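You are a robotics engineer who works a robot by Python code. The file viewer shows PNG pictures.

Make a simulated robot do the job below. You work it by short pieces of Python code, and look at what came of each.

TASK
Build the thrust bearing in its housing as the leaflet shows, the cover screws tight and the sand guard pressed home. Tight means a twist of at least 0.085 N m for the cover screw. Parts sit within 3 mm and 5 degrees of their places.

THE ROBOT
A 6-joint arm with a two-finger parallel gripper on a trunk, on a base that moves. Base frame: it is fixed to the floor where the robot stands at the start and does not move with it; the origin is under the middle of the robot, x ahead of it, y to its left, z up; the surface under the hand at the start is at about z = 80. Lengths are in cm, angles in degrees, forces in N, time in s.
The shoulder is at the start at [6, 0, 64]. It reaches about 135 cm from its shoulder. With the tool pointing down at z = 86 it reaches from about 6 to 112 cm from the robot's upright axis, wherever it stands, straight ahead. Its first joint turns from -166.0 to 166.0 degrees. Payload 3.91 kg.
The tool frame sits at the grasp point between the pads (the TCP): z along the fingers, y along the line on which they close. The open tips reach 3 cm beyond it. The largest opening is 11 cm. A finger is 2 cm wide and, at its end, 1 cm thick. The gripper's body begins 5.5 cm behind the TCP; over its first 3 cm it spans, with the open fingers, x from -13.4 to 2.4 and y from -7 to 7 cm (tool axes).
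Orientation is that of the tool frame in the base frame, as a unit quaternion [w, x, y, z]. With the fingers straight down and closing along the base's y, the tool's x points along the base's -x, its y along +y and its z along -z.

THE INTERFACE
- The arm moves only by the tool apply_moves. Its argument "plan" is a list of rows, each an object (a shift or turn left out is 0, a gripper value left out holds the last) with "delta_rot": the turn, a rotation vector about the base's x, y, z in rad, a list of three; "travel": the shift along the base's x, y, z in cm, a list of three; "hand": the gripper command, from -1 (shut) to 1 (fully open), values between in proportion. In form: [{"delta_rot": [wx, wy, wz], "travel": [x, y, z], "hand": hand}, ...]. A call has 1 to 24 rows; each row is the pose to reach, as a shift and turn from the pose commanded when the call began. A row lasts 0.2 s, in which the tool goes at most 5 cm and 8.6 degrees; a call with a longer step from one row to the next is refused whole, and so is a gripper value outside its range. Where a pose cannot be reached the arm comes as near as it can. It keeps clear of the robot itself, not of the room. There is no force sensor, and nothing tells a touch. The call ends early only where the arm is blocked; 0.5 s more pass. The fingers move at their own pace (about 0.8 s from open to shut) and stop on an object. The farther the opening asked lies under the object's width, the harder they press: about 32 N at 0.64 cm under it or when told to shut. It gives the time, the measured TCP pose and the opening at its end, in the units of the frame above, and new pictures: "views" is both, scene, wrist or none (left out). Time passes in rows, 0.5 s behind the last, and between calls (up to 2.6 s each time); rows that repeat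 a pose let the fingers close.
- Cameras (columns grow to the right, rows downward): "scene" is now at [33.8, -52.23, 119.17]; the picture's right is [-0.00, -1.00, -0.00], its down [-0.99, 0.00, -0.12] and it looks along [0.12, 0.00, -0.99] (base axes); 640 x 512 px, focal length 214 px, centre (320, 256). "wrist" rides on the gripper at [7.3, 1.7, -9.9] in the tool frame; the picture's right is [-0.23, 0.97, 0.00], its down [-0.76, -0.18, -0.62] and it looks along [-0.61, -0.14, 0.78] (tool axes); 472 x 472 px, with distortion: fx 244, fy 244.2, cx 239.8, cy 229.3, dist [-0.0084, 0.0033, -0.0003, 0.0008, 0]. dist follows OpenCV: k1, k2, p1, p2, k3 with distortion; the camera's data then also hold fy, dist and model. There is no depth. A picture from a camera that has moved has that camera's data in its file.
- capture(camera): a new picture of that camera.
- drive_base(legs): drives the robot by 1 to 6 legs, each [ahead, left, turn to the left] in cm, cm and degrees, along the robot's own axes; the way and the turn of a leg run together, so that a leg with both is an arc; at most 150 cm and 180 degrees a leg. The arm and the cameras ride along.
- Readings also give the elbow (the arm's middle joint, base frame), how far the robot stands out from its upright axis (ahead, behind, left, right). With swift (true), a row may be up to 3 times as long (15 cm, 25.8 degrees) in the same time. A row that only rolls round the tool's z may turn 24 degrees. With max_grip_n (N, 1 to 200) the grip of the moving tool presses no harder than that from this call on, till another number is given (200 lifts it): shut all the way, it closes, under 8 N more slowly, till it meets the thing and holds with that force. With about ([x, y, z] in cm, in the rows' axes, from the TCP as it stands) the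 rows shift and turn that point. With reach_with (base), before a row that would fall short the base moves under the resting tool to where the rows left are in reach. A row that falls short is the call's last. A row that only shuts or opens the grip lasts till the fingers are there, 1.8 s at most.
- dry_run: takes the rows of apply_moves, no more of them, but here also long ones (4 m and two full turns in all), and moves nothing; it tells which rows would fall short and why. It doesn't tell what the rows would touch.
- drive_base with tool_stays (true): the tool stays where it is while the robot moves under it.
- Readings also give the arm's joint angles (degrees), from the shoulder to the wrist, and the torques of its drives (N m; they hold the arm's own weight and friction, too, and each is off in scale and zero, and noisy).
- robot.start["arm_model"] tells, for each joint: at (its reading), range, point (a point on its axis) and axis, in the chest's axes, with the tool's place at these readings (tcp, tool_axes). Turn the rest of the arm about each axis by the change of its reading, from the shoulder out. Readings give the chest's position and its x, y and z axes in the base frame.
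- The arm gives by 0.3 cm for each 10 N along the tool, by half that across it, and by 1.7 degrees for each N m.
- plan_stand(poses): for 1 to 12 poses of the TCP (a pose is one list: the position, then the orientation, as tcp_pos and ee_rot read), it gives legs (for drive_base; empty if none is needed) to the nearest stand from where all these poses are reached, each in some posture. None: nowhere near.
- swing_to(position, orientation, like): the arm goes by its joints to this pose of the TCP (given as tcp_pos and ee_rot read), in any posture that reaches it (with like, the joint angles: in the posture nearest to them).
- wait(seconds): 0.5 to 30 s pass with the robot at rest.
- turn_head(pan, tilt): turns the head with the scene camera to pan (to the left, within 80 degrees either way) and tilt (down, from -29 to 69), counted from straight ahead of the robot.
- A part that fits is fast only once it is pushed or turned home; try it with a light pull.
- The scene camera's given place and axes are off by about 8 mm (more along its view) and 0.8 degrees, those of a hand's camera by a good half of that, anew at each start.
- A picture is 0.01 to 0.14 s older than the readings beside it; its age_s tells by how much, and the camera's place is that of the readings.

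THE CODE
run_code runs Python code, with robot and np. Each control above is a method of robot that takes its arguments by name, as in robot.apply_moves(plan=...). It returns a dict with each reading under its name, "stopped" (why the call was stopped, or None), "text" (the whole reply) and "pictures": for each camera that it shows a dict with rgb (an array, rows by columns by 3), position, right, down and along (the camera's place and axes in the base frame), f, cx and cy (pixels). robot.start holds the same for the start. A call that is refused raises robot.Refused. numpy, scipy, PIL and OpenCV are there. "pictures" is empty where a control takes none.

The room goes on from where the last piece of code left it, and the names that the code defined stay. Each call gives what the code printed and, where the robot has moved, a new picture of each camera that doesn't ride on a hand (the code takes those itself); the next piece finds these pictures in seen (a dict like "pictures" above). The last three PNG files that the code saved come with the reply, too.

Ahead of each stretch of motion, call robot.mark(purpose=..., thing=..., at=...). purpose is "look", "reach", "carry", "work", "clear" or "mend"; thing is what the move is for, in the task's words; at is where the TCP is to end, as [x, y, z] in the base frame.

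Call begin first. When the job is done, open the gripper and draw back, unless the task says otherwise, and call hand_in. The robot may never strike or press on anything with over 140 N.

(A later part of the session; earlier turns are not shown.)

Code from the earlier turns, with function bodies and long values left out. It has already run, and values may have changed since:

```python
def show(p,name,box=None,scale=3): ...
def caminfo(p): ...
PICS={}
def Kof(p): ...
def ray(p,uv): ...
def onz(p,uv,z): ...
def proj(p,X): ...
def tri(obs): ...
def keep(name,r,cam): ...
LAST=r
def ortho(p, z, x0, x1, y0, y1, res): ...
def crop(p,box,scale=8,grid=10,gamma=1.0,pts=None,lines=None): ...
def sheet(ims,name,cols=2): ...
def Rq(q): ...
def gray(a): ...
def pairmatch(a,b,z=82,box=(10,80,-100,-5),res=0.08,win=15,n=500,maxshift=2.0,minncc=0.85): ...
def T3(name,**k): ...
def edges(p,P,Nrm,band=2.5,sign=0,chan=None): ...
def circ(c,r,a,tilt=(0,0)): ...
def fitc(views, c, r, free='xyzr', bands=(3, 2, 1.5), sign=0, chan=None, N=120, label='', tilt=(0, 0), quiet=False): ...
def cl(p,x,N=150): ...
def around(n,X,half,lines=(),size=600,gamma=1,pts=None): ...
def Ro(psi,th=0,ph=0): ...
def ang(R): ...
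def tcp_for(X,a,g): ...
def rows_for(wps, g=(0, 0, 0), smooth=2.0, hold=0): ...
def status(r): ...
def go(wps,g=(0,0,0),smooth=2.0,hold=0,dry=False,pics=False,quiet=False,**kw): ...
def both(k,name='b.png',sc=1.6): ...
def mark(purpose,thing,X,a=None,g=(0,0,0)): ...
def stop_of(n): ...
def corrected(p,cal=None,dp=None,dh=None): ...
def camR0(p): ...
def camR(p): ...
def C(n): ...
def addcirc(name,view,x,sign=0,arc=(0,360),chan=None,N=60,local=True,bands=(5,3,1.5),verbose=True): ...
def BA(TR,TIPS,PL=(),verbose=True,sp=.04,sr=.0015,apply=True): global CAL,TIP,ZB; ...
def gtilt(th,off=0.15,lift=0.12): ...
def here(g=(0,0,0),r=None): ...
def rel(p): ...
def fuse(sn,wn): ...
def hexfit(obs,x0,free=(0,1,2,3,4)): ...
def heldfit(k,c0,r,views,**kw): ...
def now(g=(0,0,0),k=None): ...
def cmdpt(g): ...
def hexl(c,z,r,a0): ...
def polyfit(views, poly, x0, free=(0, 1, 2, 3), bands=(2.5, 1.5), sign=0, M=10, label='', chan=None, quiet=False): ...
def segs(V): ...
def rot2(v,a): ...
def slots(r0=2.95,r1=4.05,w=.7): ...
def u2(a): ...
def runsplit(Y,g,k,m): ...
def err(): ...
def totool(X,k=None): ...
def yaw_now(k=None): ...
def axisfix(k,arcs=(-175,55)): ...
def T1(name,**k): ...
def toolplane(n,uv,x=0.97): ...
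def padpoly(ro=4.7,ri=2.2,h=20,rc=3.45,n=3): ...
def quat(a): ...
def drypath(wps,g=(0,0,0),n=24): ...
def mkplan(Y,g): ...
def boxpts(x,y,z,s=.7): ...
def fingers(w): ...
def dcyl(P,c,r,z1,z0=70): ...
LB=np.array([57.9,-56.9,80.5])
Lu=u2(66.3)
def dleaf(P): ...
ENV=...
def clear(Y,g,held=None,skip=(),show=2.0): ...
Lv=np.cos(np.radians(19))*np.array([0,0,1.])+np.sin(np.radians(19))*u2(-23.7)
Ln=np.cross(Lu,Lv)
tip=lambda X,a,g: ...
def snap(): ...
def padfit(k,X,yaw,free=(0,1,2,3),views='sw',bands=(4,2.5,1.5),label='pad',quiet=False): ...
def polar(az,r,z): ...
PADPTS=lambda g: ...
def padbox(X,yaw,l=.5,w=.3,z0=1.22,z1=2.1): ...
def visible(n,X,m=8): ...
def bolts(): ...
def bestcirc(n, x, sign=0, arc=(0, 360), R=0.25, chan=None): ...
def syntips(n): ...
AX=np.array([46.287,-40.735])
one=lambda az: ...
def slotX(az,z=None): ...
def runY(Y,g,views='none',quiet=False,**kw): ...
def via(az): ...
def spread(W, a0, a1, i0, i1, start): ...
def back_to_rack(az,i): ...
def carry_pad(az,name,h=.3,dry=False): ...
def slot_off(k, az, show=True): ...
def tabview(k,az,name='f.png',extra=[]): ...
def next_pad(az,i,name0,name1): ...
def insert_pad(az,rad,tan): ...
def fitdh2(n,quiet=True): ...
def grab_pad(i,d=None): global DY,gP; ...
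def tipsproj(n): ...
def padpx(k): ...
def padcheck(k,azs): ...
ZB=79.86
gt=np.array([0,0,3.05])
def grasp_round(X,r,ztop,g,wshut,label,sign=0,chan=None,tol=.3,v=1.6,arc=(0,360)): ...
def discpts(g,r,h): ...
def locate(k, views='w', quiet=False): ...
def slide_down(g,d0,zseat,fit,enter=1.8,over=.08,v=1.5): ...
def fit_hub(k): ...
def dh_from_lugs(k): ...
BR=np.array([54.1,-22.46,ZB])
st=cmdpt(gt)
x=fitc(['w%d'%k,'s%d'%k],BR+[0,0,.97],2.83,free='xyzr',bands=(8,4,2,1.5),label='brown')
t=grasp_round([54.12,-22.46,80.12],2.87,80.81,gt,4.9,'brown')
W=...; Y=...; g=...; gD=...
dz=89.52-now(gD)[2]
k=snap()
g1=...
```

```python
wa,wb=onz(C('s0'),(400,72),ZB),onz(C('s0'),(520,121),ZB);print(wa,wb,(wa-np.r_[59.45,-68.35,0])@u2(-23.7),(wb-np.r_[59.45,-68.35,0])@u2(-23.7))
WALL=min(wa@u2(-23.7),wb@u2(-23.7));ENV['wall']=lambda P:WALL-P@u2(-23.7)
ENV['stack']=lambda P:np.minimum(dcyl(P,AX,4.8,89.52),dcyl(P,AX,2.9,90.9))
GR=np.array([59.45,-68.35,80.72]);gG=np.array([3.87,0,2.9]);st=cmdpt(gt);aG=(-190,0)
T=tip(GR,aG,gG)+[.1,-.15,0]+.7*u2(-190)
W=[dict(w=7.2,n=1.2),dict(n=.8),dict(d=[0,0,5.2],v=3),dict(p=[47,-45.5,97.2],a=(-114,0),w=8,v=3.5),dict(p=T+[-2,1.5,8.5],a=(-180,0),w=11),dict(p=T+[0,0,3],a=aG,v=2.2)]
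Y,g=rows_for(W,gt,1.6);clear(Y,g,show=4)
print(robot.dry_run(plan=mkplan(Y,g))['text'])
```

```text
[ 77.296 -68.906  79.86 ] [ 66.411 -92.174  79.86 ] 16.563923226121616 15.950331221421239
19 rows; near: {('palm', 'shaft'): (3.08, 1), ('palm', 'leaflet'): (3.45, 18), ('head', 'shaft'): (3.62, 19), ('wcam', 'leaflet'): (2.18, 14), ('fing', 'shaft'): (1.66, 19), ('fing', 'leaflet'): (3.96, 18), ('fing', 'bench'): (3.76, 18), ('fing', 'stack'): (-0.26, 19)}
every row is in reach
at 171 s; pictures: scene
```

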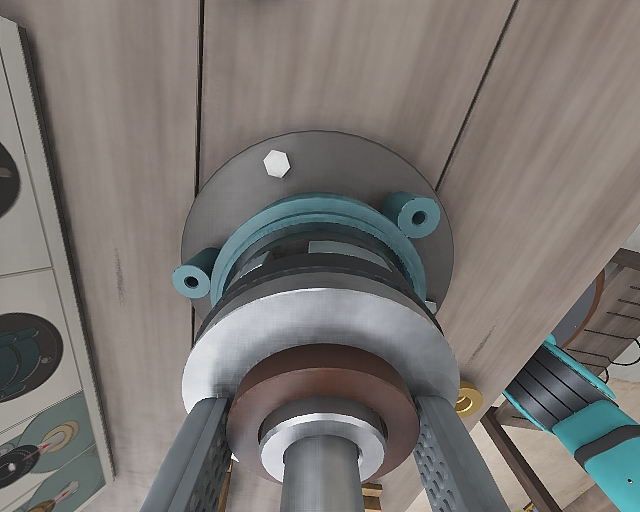

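```python
W=[dict(w=7.2,n=1.2),dict(n=.8),dict(d=[0,0,5.2],v=3),dict(p=[46.3,-46,97.2],a=(-116,0),w=8,v=3.5),dict(p=[48.5,-59,94],a=(-155,0),w=10),dict(p=T+[-1.3,.3,6],a=(-184,0),w=11),dict(p=T+[0,0,3],a=aG,v=2.2)]
Y,g=rows_for(W,gt,1.6);clear(Y,g,show=4)
mark('clear','brown ring',st+[0,0,6],None,gt);runY(Y[:5],g,quiet=True);mark('reach','green seal',GR,aG,gG);runY(Y[5:],g);k=snap()
g1=fitc(['w%d'%k,'s%d'%k],GR+[0,0,.3],6.15,free='xyzr',sign=-1,chan=(0,1,0),bands=(6,3,1.5),label='green o')
g2=fitc(['w%d'%k,'s%d'%k],g1[:3],5.55,free='xyzr',sign=1,chan=(0,1,0),bands=(5,3,1.5),label='green i')
sheet([crop(PICS['s%d'%k],(150,260,500,512),2.6,grid=20,lines=[cl(C('s%d'%k),q,200) for q in(g1,g2)]),crop(PICS['w%d'%k],(60,0,400,250),2.6,grid=20,lines=[cl(C('w%d'%k),q,200) for q in(g1,g2)])],'f.png')
```

```text
18 rows; near: {('palm', 'shaft'): (3.08, 1), ('palm', 'leaflet'): (3.45, 17), ('head', 'shaft'): (3.62, 18), ('wcam', 'leaflet'): (2.92, 13), ('fing', 'shaft'): (1.66, 18), ('fing', 'leaflet'): (3.96, 17), ('fing', 'bench'): (3.76, 17), ('fing', 'stack'): (-0.26, 18)}
t 176.1 tcp [55.07, -67.49, 86.74] ang [170.02  -0.1    0.12] w 10.99 | err [0.02 0.22 0.12] [-0.1   0.12  0.02] stop None
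   j [54.1, 24.5, 0.0, 79.5, 0.0, 75.7, 135.9] tq [2.38, -60.14, 0.09, -16.41, 0.16, -0.12, -0.22]
s67 head [ 0.573 -0.146] -0.015 score 46
green o c [ 59.479 -68.214  81.327] r 6.157  n 208 inl 0.70 med 0.24
green i c [ 59.489 -68.222  81.318] r 5.576  n 212 inl 0.70 med 0.28
at 176 s; pictures: scene, f.png
```

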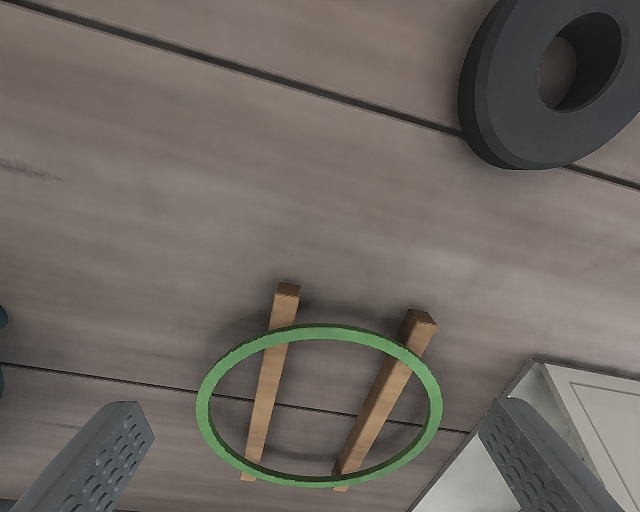

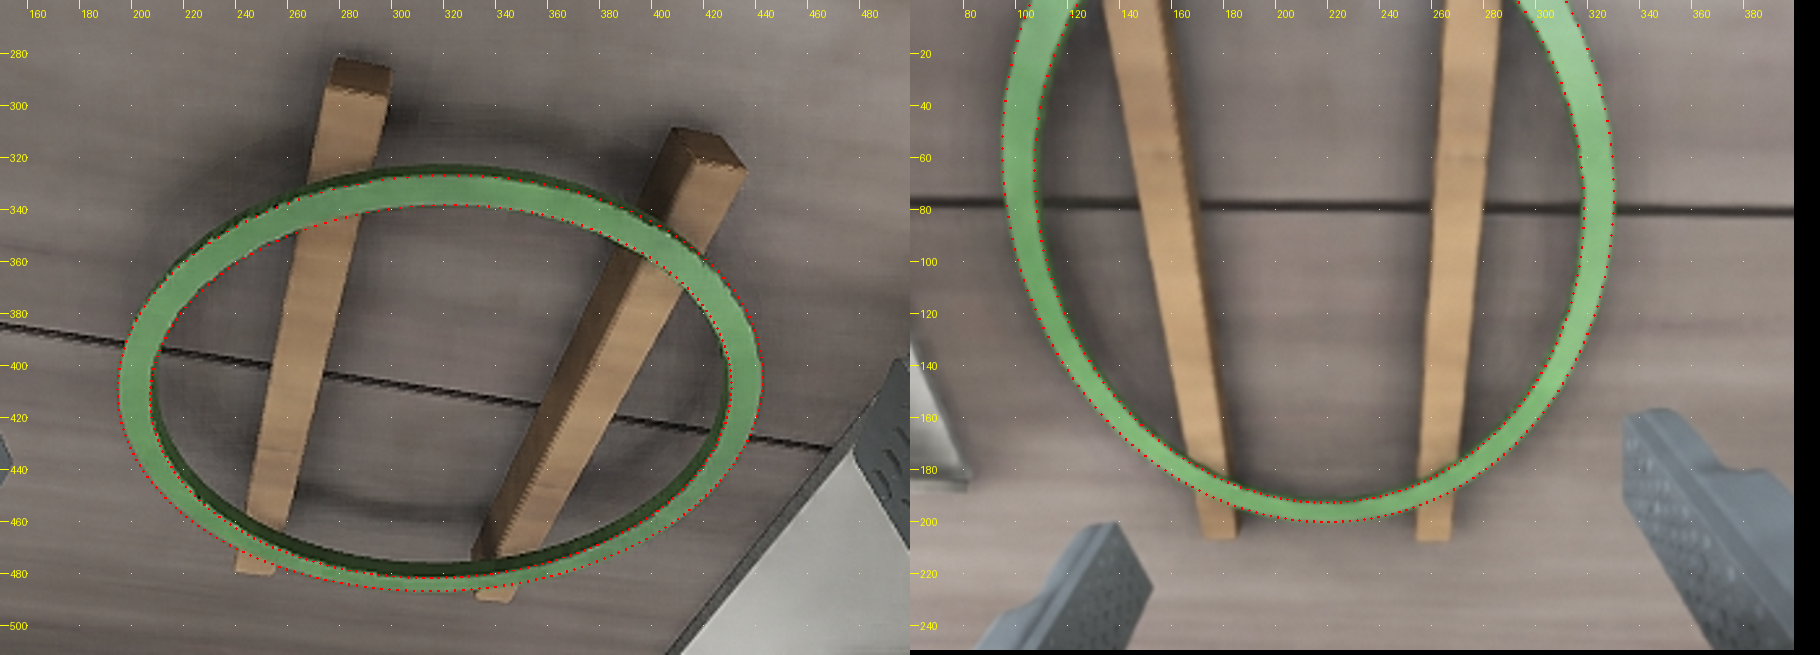

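```python
T1('bar top a',s67=(275,290.5),w67=(267,208));T1('bar top b',s67=(299.5,296),w67=(254.5,208));T1('bar top c',s67=(416.5,317.5),w67=(185,206.5));T1('bar top d',s67=(436.5,324.5),w67=(171.5,207))
for uv in((160,384.6),(460,431.5)): print([ (onz(C('s67'),uv,z)@u2(-23.7)).round(2) for z in(79.8,80.0,80.2)])
for uv in((80,77.2),(380,80.6)): print([ (onz(C('w67'),uv,z)@u2(-23.7)).round(2) for z in(79.8,80.0,80.2)])
gb=fitc([('s67',130,210)],g1[:3]-[0,0,.3],6.157,free='z',sign=1,bands=(3,1.5),label='bottom')
print(now(gG),err())
```

```text
bar top a [ 51.66 -68.62  80.96] [[0.6, 0.1], [0.3, 0.0]]
bar top b [ 52.05 -67.75  80.99] [[-0.1, -0.0], [-0.0, 0.0]]
bar top c [ 54.09 -63.1   80.86] [[1.1, 0.2], [0.5, -0.3]]
bar top d [ 54.52 -62.28  81.  ] [[2.2, 0.4], [0.9, -0.6]]
[np.float64(82.96), np.float64(82.66), np.float64(82.36)]
[np.float64(83.36), np.float64(83.05), np.float64(82.74)]
[np.float64(82.85), np.float64(82.87), np.float64(82.9)]
[np.float64(82.92), np.float64(82.94), np.float64(82.97)]
bottom c [ 59.479 -68.214  81.068] r 6.157  n 23 inl 0.57 med 0.39
[ 58.829 -68.193  83.823] [-0.033  0.19   0.101]
at 176 s; pictures: none, as the robot has not moved
```

```python
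g1=fitc(['w67'],[59.48,-68.21,81.18],6.17,free='xyr',sign=-1,chan=(0,1,0),bands=(3,1.5),label='green o')
GR=np.r_[g1[:2],80.88];gG=np.array([3.95,0,2.87]);e=err()
go([dict(p=GR-e+.6*u2(-190)+[0,0,.4],v=1.6),dict(p=GR-e+.4*u2(-190),v=.6),dict(p=GR-e,v=.4)],gG,smooth=1);k=snap()
g1=fitc(['w%d'%k],[*GR[:2],81.18],6.17,free='xyr',sign=-1,chan=(0,1,0),bands=(4,2.5,1.5),label='green o');print(totool(g1[:3]),now(gt))
sheet([crop(PICS['s%d'%k],(100,340,540,512),3,grid=20,lines=[cl(C('s%d'%k),g1,200)]),crop(PICS['w%d'%k],(60,60,400,250),3,grid=20,lines=[cl(C('w%d'%k),g1,200)])],'f.png',1)
```

```text
green o c [ 59.456 -68.191  81.18 ] r 6.221  n 88 inl 0.99 med 0.09
t 177.6 tcp [55.44, -67.47, 83.64] ang [170.13  -0.1    0.12] w 10.99 | err [-0.16  0.22 -0.01] [-0.1   0.12  0.13] stop None
   j [53.8, 25.3, 0.0, 81.5, 0.0, 72.9, 136.1] tq [1.8, -59.78, 0.29, -16.28, 0.13, 0.27, -0.21]
s68 head [0.884 0.345] 0.015 score 47
green o c [ 59.423 -68.227  81.18 ] r 6.219  n 88 inl 1.00 med 0.12
[4.025 0.025 2.485] [ 55.463 -67.511  80.611]
at 178 s; pictures: scene, f.png
```

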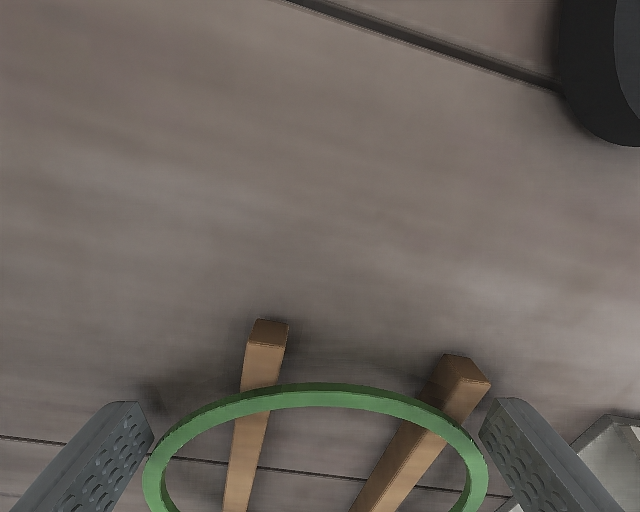

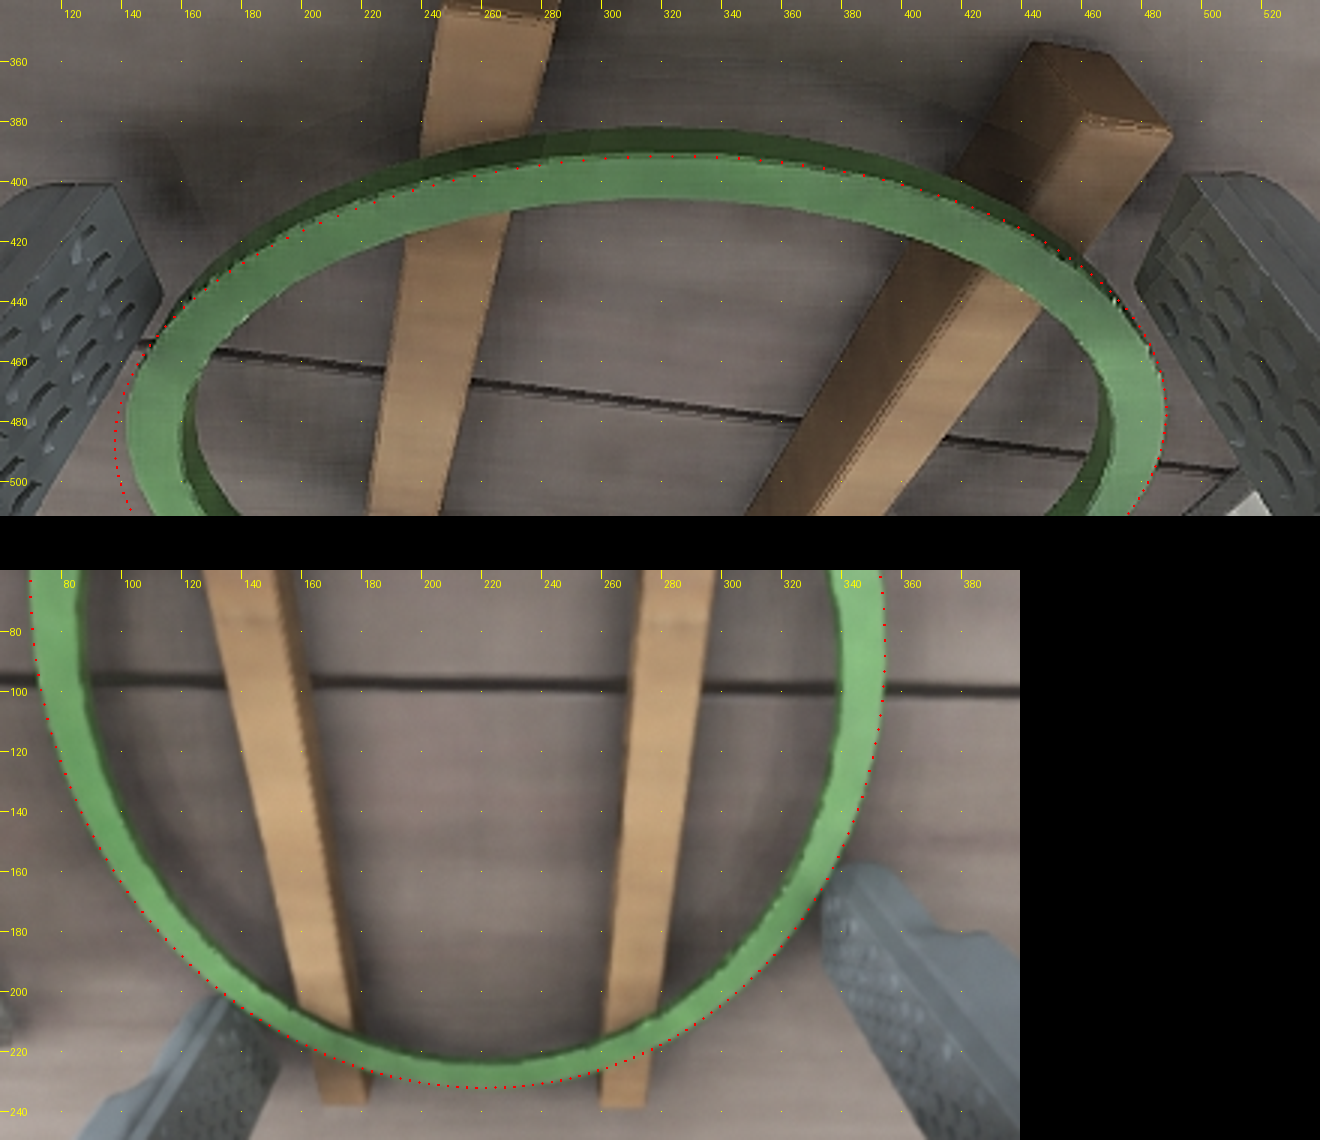

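```python
go([dict(d=-.08*u2(-190)+[0,0,.17],n=1),dict(w=10.0,n=3)],gG,smooth=.01);k=snap()
g1=fitc(['w%d'%k],[*GR[:2],81.26],6.18,free='xyr',sign=-1,chan=(0,1,0),bands=(6,4,2.5,1.5),label='green o');print(totool(g1[:3]),now(gt))
sheet([crop(PICS['s%d'%k],(100,340,540,512),3,grid=20,lines=[cl(C('s%d'%k),g1,200)]),crop(PICS['w%d'%k],(60,60,400,250),3,grid=20,lines=[cl(C('w%d'%k),g1,200)])],'f.png',1)
```

```text
t 179.2 tcp [55.47, -67.49, 83.81] ang [170.13  -0.11   0.01] w 10.03 | err [-0.21  0.22 -0.01] [0.01 0.11 0.13] stop None
   j [53.8, 25.5, 0.0, 81.0, 0.0, 73.4, 136.1] tq [1.7, -60.46, -0.1, -16.31, 0.04, 0.12, -0.33]
s69 head [0.893 0.359] -0.01 score 46
green o c [ 60.169 -68.351  81.26 ] r 6.162  n 84 inl 0.98 med 0.12
[ 4.71  -0.015  2.57 ] [ 55.525 -67.556  80.789]
at 179 s; pictures: scene, f.png
```

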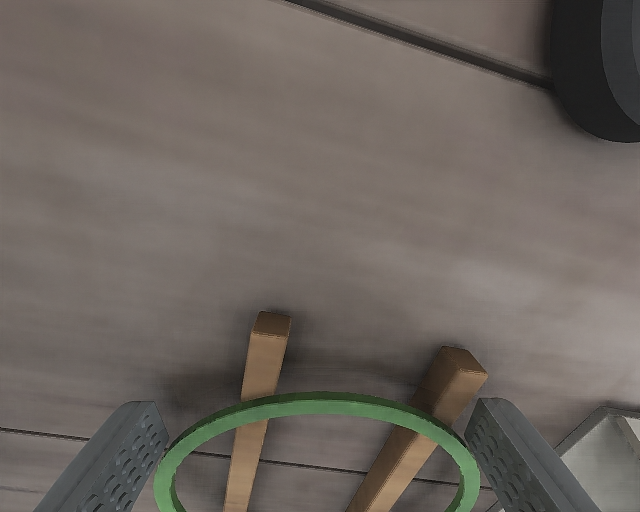

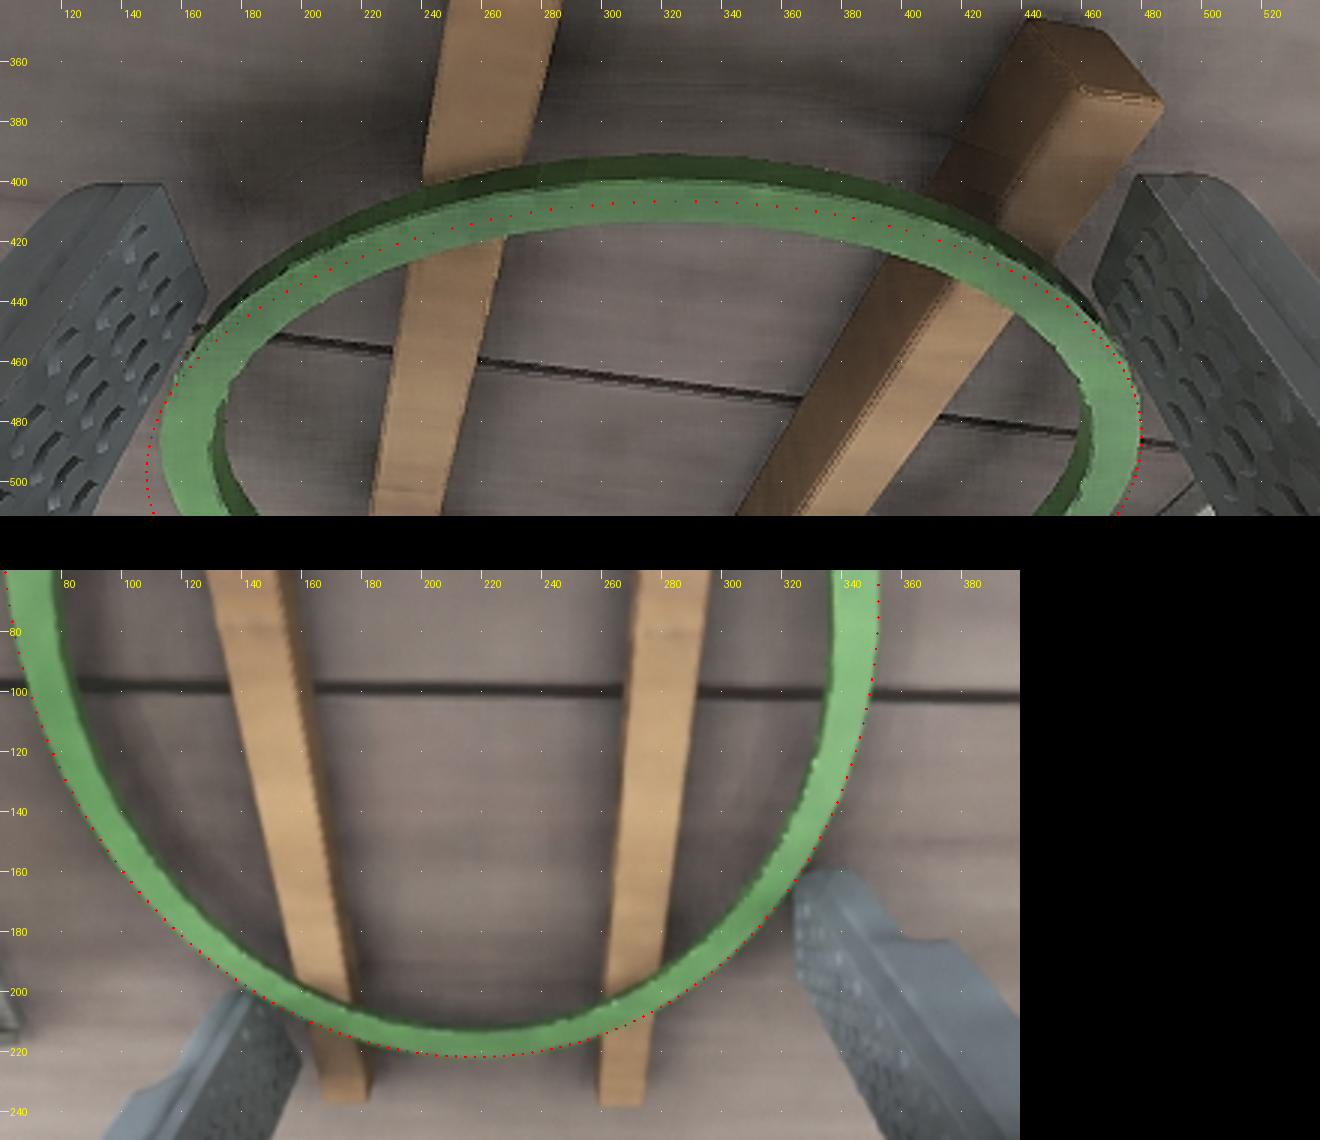

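```python
GR=np.array([60.16,-68.35,80.92]);st=cmdpt(gt);e=err()
T=np.r_[GR[:2]+5.82*u2(-100)[:2],80.75]
W=[dict(d=.4*u2(170)+[0,0,1.4],w=9.5,v=1.5),dict(p=T-e+[0,0,2.0],w=2.2,v=2.2),dict(p=T-e,v=1.0)]
Y,g=rows_for(W,gt,1.2);clear(Y,g,show=3)
mark('mend','green seal',T,None,gt);runY(Y,g);k=snap()
g1=fitc(['w%d'%k],[*GR[:2],81.25],6.17,free='xy',sign=-1,chan=(0,1,0),bands=(6,4,2.5,1.5),label='green o');print(totool(g1[:3]),now(gt));both(k)
```

```text
8 rows; near: {('palm', 'cover'): (1.6, 7), ('head', 'cover'): (2.03, 6), ('wcam', 'wall'): (2.34, 5), ('fing', 'bench'): (0.92, 7)}
t 181.3 tcp [59.22, -74.09, 83.97] ang [169.9    0.08  -0.35] w 2.2 | err [-0.08  0.14  0.19] [ 0.33 -0.14 -0.1 ] stop None
   j [54.4, 33.2, 0.0, 68.5, 0.3, 78.3, 135.5] tq [1.35, -64.36, -0.16, -15.39, 0.16, 0.31, -0.22]
s70 head [0.841 0.144] -0.025 score 55
green o c [ 61.256 -68.522  81.25 ] r 6.170  n 103 inl 0.79 med 0.35
[ 1.006 -5.797  2.8  ] [ 59.26  -74.055  80.968]
at 181 s; pictures: scene, b.png
```

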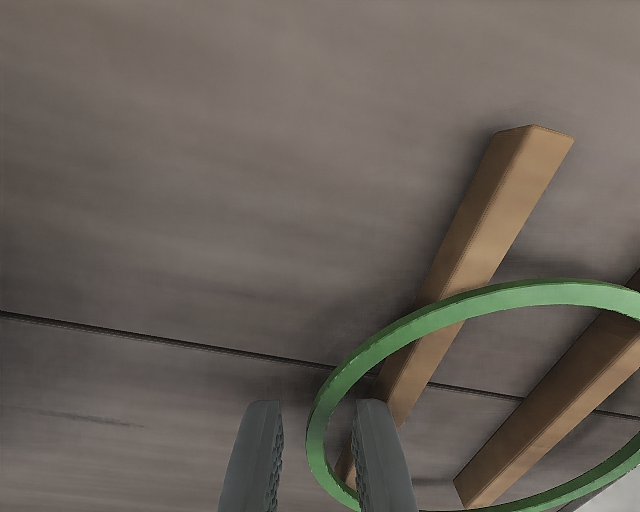

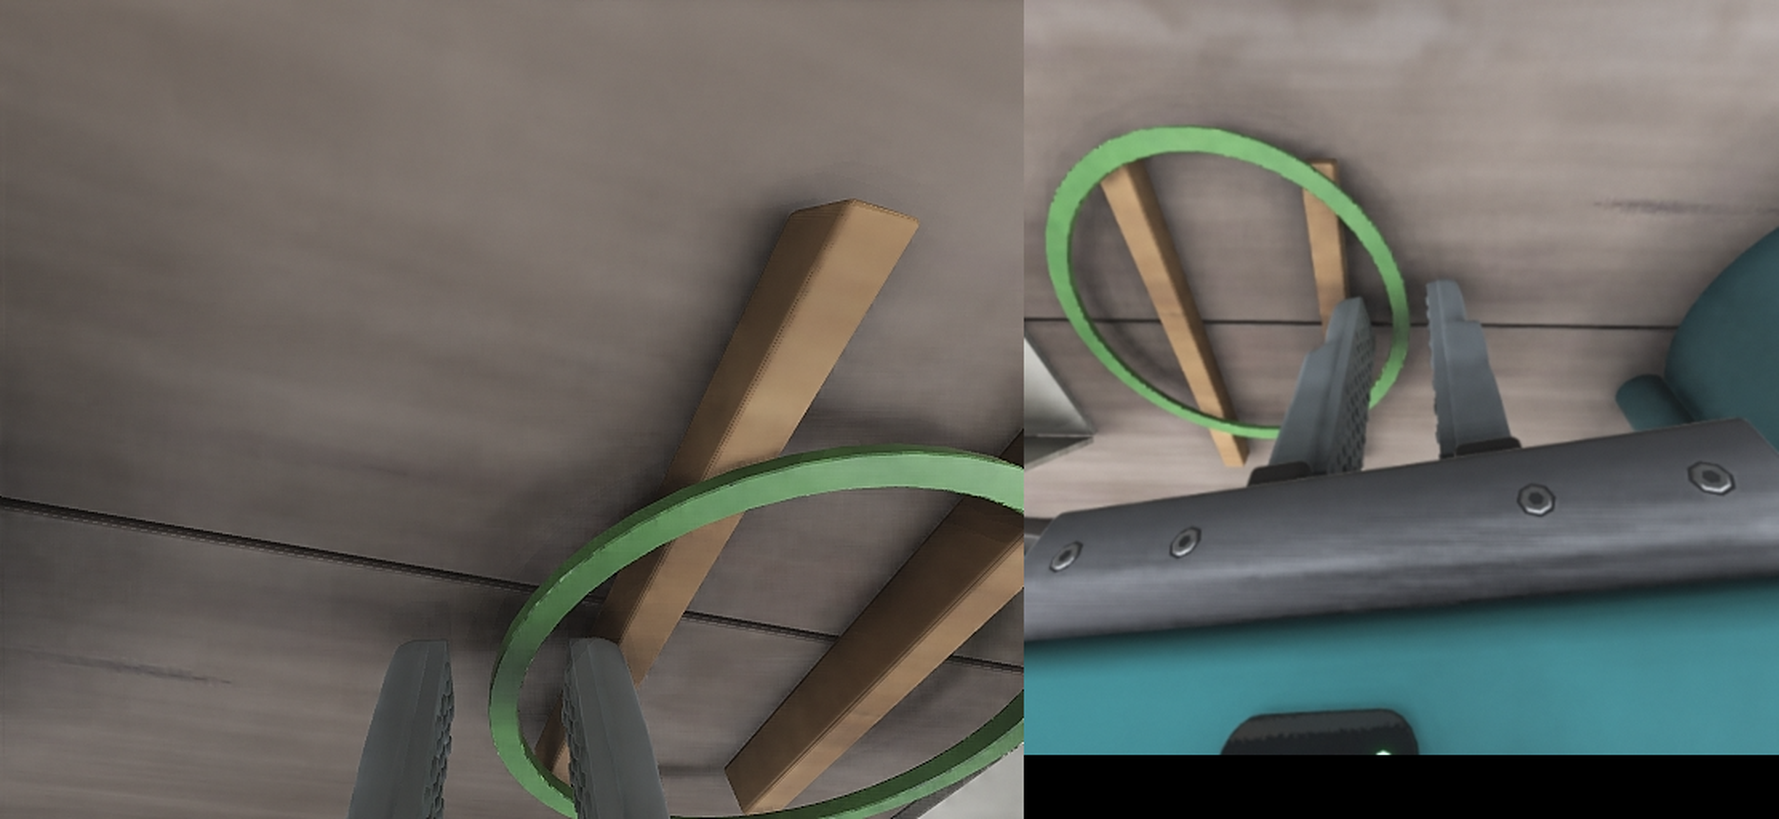

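```python
GR=np.array([61.26,-68.52,80.95]);e=err();e[2]=.08
T=np.r_[GR[:2]+5.86*u2(-113.7)[:2],80.8]
go([dict(p=T-e+[0,0,.35],a=(-203.7,0),w=1.45,n=2.5,va=6),dict(p=T-e,n=1)],gt,smooth=.6);k=snap()
g1=fitc(['w%d'%k],[*GR[:2],81.25],6.17,free='xy',sign=-1,chan=(0,1,0),bands=(6,4,2.5,1.5),label='green o');t=totool(g1[:3]);print(t,now(gt))
if abs(t[0])<.4 and abs(t[1]+5.85)<.25 and now(gt)[2]<80.95:
    go([dict(w=0,n=2)],gt,smooth=.01,hold=1);k=snap()
    g1=fitc(['w%d'%k],[*GR[:2],81.25],6.17,free='xyab',sign=-1,chan=(0,1,0),bands=(6,4,2.5,1.5),label='green o');t=totool(g1[:3]);print(t,now(gt))
sheet([crop(PICS['s%d'%k],(240,330,420,512),4,grid=20),crop(PICS['w%d'%k],(0,60,300,300),3,grid=20,lines=[cl(C('w%d'%k),g1,200)])],'f.png',2)
```

```text
t 183.1 tcp [58.9, -73.96, 83.78] ang [156.46  -0.22   0.05] w 1.47 | err [-0.05  0.09  0.01] [0.05 0.22 0.16] stop None
   j [54.5, 32.8, 0.0, 69.3, 0.0, 77.9, 149.3] tq [2.25, -68.5, 0.44, -16.84, 0.11, 0.24, -0.34]
s71 head [0.831 0.187] -0.036 score 49
green o c [ 61.187 -68.608  81.25 ] r 6.170  n 102 inl 0.89 med 0.15
[ 0.018 -5.775  2.553] [ 58.853 -73.891  80.752]
t 185.4 tcp [58.93, -73.97, 83.76] ang [156.35   0.07  -0.25] w 0.52 | err [-0.02  0.08 -0.01] [ 0.2  -0.16  0.05] stop None
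   j [54.5, 32.8, 0.0, 69.3, 0.2, 77.8, 149.2] tq [2.21, -68.3, 0.71, -16.21, 0.15, 0.04, -0.31]
s72 head [0.907 0.14 ] -0.028 score 38
green o c [ 61.347 -68.519  81.25 ] r 6.170 ('tilt', array([ 0.599, -0.338])) n 97 inl 0.79 med 0.17
[ 0.049 -5.899  2.598] [ 58.933 -73.9    80.78 ]
at 185 s; pictures: scene, f.png
```

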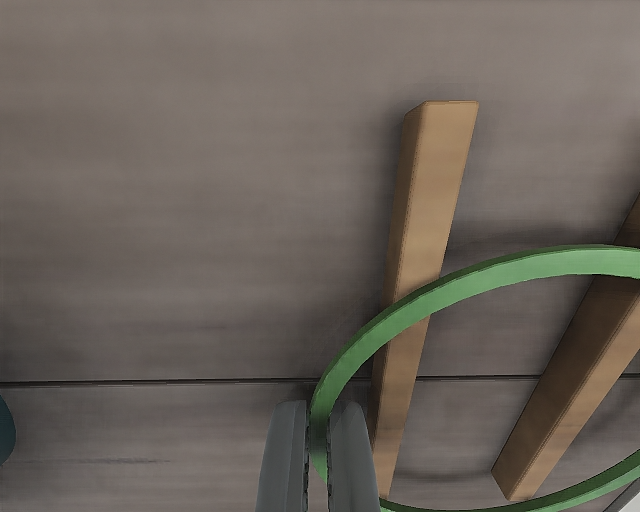

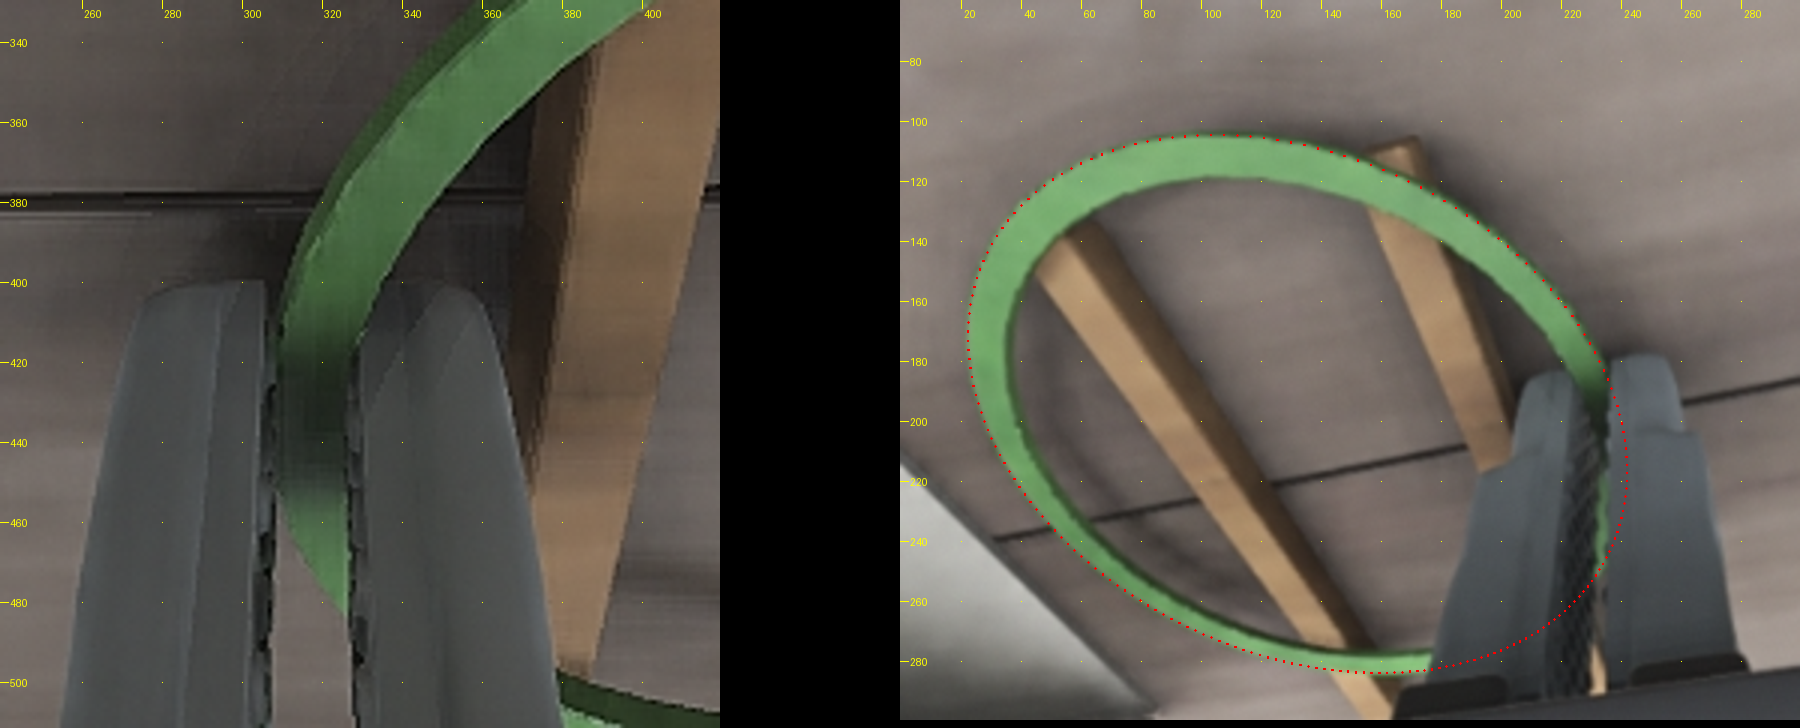

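```python
import inspect
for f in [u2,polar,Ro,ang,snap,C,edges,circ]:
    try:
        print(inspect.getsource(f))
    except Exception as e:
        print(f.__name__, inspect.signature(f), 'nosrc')
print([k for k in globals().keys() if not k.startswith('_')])
k=snap();print(k);both(k)
```

```text
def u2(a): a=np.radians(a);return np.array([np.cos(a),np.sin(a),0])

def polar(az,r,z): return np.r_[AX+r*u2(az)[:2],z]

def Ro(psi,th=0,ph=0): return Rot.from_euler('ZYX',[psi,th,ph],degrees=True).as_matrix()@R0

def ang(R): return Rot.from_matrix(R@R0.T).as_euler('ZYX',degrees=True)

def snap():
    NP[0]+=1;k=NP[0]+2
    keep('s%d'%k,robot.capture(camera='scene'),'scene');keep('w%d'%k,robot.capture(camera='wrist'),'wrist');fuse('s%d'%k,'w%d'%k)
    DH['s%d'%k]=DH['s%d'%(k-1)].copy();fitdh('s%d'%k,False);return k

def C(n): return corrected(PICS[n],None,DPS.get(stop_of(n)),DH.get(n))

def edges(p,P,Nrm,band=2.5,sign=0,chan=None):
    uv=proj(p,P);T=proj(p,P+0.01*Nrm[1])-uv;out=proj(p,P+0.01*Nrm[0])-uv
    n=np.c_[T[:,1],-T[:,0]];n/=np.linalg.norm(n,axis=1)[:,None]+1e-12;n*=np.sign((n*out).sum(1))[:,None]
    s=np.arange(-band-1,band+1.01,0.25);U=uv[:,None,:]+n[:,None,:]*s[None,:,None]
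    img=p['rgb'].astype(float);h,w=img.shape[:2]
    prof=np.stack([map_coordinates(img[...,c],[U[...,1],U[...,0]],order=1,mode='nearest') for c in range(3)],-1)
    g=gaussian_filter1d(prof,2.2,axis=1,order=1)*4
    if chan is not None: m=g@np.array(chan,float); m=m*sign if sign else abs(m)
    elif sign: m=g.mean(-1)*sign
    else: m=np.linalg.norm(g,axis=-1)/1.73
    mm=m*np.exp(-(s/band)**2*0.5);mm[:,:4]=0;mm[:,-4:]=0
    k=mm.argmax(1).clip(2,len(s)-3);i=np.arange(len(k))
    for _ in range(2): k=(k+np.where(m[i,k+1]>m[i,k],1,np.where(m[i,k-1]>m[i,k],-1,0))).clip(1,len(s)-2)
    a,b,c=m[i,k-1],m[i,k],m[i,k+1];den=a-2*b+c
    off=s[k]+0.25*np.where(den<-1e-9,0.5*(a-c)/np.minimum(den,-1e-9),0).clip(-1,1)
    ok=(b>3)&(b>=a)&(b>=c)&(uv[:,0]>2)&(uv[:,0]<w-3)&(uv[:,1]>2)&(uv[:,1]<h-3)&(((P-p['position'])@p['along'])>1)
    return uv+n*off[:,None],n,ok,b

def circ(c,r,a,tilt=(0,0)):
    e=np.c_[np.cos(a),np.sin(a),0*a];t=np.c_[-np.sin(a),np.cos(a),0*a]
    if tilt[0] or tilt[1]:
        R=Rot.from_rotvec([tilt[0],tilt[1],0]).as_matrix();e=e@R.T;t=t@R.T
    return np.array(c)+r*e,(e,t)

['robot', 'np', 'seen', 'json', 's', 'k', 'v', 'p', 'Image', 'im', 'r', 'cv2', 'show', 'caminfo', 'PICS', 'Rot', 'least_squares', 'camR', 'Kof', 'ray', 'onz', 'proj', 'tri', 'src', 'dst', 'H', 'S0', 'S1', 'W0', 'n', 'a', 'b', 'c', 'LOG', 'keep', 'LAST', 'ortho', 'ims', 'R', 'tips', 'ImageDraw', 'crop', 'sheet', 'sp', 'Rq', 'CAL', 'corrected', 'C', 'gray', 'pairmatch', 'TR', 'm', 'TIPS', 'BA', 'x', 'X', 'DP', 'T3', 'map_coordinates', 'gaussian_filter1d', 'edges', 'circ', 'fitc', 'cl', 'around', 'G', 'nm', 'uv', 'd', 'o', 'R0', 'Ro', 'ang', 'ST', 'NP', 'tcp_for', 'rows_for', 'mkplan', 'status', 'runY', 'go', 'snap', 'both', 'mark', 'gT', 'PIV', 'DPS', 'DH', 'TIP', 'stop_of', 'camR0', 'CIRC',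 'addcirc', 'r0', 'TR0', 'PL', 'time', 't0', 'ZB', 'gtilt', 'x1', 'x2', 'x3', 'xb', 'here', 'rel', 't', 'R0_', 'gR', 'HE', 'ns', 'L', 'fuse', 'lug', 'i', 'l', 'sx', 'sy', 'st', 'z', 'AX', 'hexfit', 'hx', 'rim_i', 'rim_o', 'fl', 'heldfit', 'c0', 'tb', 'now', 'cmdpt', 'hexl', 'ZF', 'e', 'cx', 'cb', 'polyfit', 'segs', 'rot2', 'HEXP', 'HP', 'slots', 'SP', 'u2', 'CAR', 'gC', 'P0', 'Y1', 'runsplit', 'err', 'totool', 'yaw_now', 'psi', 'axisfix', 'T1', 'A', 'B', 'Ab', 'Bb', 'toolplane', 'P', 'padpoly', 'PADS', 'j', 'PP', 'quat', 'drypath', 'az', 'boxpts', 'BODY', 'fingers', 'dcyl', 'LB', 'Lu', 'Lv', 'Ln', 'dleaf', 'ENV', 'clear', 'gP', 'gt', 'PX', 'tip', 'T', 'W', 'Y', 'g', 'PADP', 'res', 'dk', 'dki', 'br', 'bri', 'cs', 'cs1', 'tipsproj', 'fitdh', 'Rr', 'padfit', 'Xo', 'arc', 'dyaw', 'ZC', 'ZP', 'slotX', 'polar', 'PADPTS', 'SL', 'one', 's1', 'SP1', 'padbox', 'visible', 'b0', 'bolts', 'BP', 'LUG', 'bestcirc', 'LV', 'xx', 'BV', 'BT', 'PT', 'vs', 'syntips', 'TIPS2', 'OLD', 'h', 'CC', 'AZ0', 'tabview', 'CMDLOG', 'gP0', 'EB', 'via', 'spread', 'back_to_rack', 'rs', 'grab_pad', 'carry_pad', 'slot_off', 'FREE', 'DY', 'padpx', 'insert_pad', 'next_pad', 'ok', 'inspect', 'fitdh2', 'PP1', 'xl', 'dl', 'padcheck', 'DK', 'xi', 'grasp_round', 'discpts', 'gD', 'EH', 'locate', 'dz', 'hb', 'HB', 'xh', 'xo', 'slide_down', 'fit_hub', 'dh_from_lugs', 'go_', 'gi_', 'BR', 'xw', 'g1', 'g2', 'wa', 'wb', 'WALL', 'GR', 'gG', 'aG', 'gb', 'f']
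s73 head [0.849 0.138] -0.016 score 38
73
at 185 s; pictures: b.png
```

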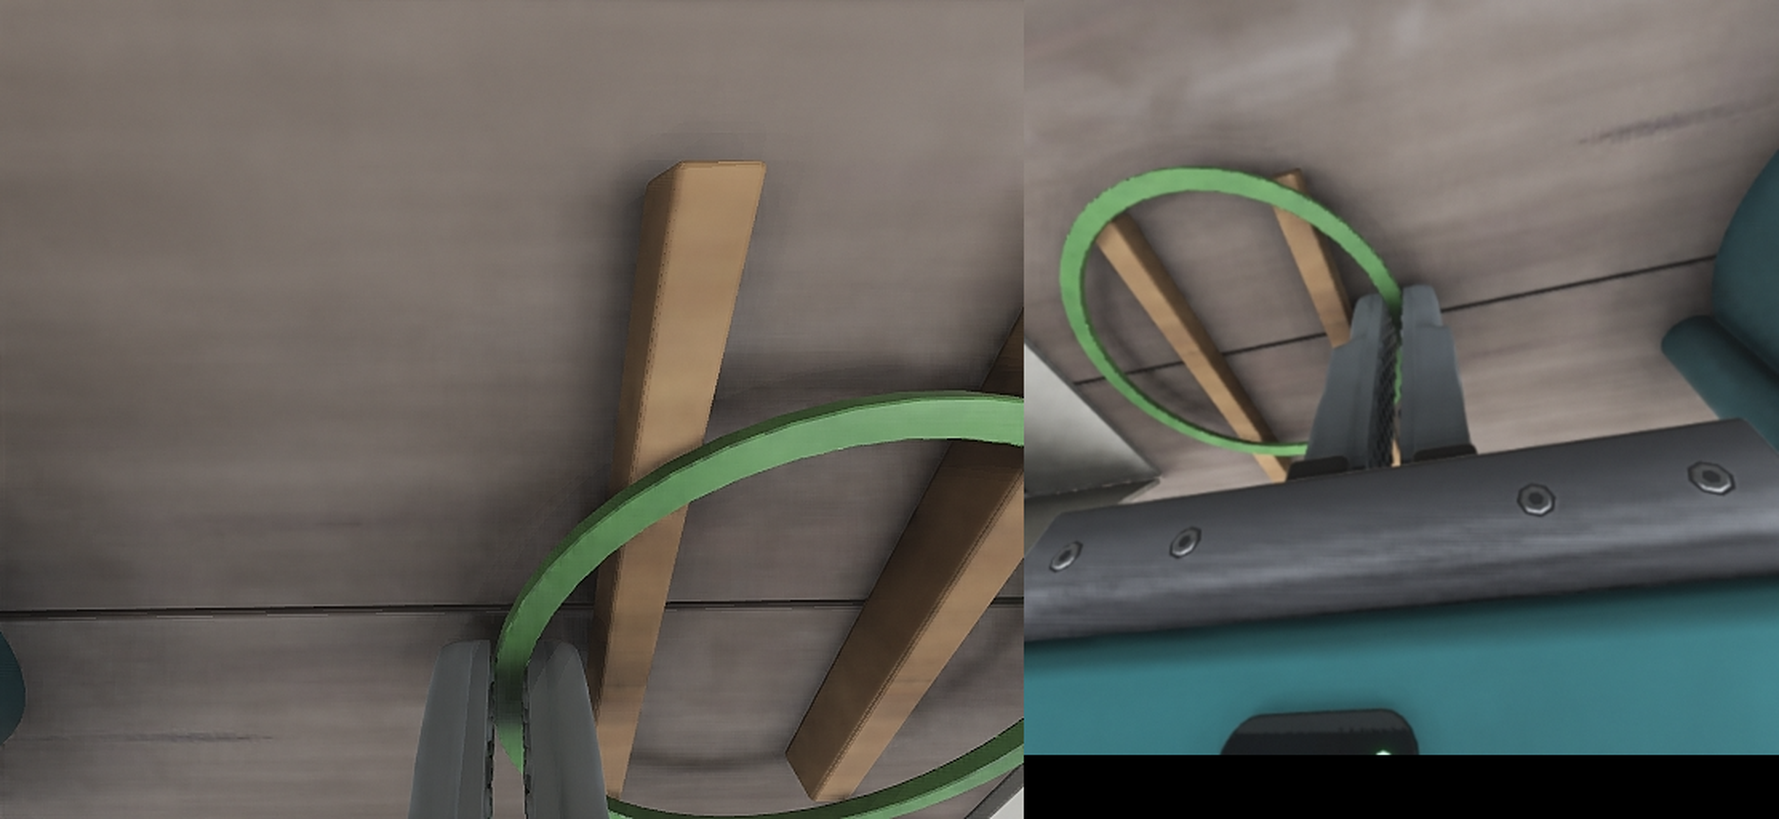

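```python
print(gG,aG)
gG=np.array([0.05,-5.88,2.6]);print(now(gG),cmdpt(gG))
aS=[-173.5,0,0]
c0=cmdpt(gG)
W=[dict(d=[0,0,2],v=1.5),dict(p=c0+[-2.5,0.5,13],a=[-198,0]),dict(p=np.r_[AX+[5,-14],97.6],a=[-183,0]),dict(p=np.r_[AX+[0.3,-1.5],97.4],a=aS),dict(p=polar(-83.5,.3,96.6)-[-.12,.15,.05],v=2)]
Y,g=rows_for(W,gG,2.0)
clear(Y,g,held=discpts(gG+[0,0,.3],6.16,.3),show=4)
print(drypath(W,gG))
print(LB,Lu,Lv,Ln); print(ENV.keys())
```

```text
[3.95 0.   2.87] (-190, 0)
[ 61.341 -68.537  81.248] [ 61.36  -68.686  81.17 ]
14 rows; near: {('palm', 'cover'): (2.07, 14), ('head', 'cover'): (3.44, 1), ('wcam', 'wall'): (3.62, 14), ('fing', 'bench'): (1.27, 14), ('held', 'shaft'): (1.96, 11), ('held', 'leaflet'): (1.55, 6), ('held', 'bench'): (1.37, 14)}
every row is in reach
[ 57.9 -56.9  80.5] [0.402 0.916 0.   ] [ 0.298 -0.131  0.946] [ 0.866 -0.38  -0.326]
dict_keys(['shaft', 'leaflet', 'bench', 'cover', 'screws', 'housing', 'stack', 'wall'])
at 185 s; pictures: scene
```

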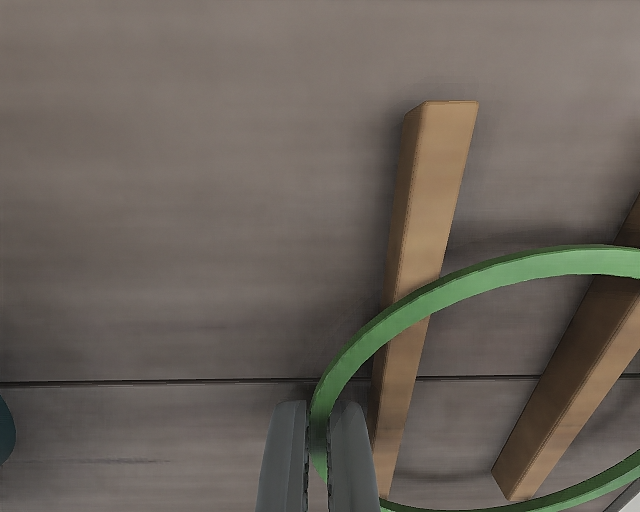

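```python
mark('carry','green seal',polar(-83.5,.58,87.4),aS,gG)
go([dict(d=[0,0,.8],v=.8),dict(d=[-.5,0,2.5],v=2)],gG,smooth=1.2)
k=snap()
xo=fitc(['w%d'%k],now(gG),6.16,free='xyzab',sign=-1,chan=(0,1,0),bands=(5,3,1.5),label='outer')
print(totool(xo[:3]),LAST['width']);both(k)
```

```text
t 186.7 tcp [58.31, -73.92, 87.13] ang [156.35  -0.02  -0.11] w 0.55 | err [-0.14  0.13  0.06] [ 0.11 -0.02  0.05] stop None
   j [54.8, 32.0, 0.0, 67.2, 0.2, 80.7, 148.9] tq [1.91, -68.56, 0.23, -16.51, 0.03, 0.16, -0.26]
s74 head [0.645 0.131] 0.011 score 42
outer c [ 60.737 -68.555  84.668] r 6.160 ('tilt', array([ 0.013, -0.3  ])) n 82 inl 0.82 med 0.20
[ 0.064 -5.836  2.486] 0.55
at 187 s; pictures: scene, b.png
```

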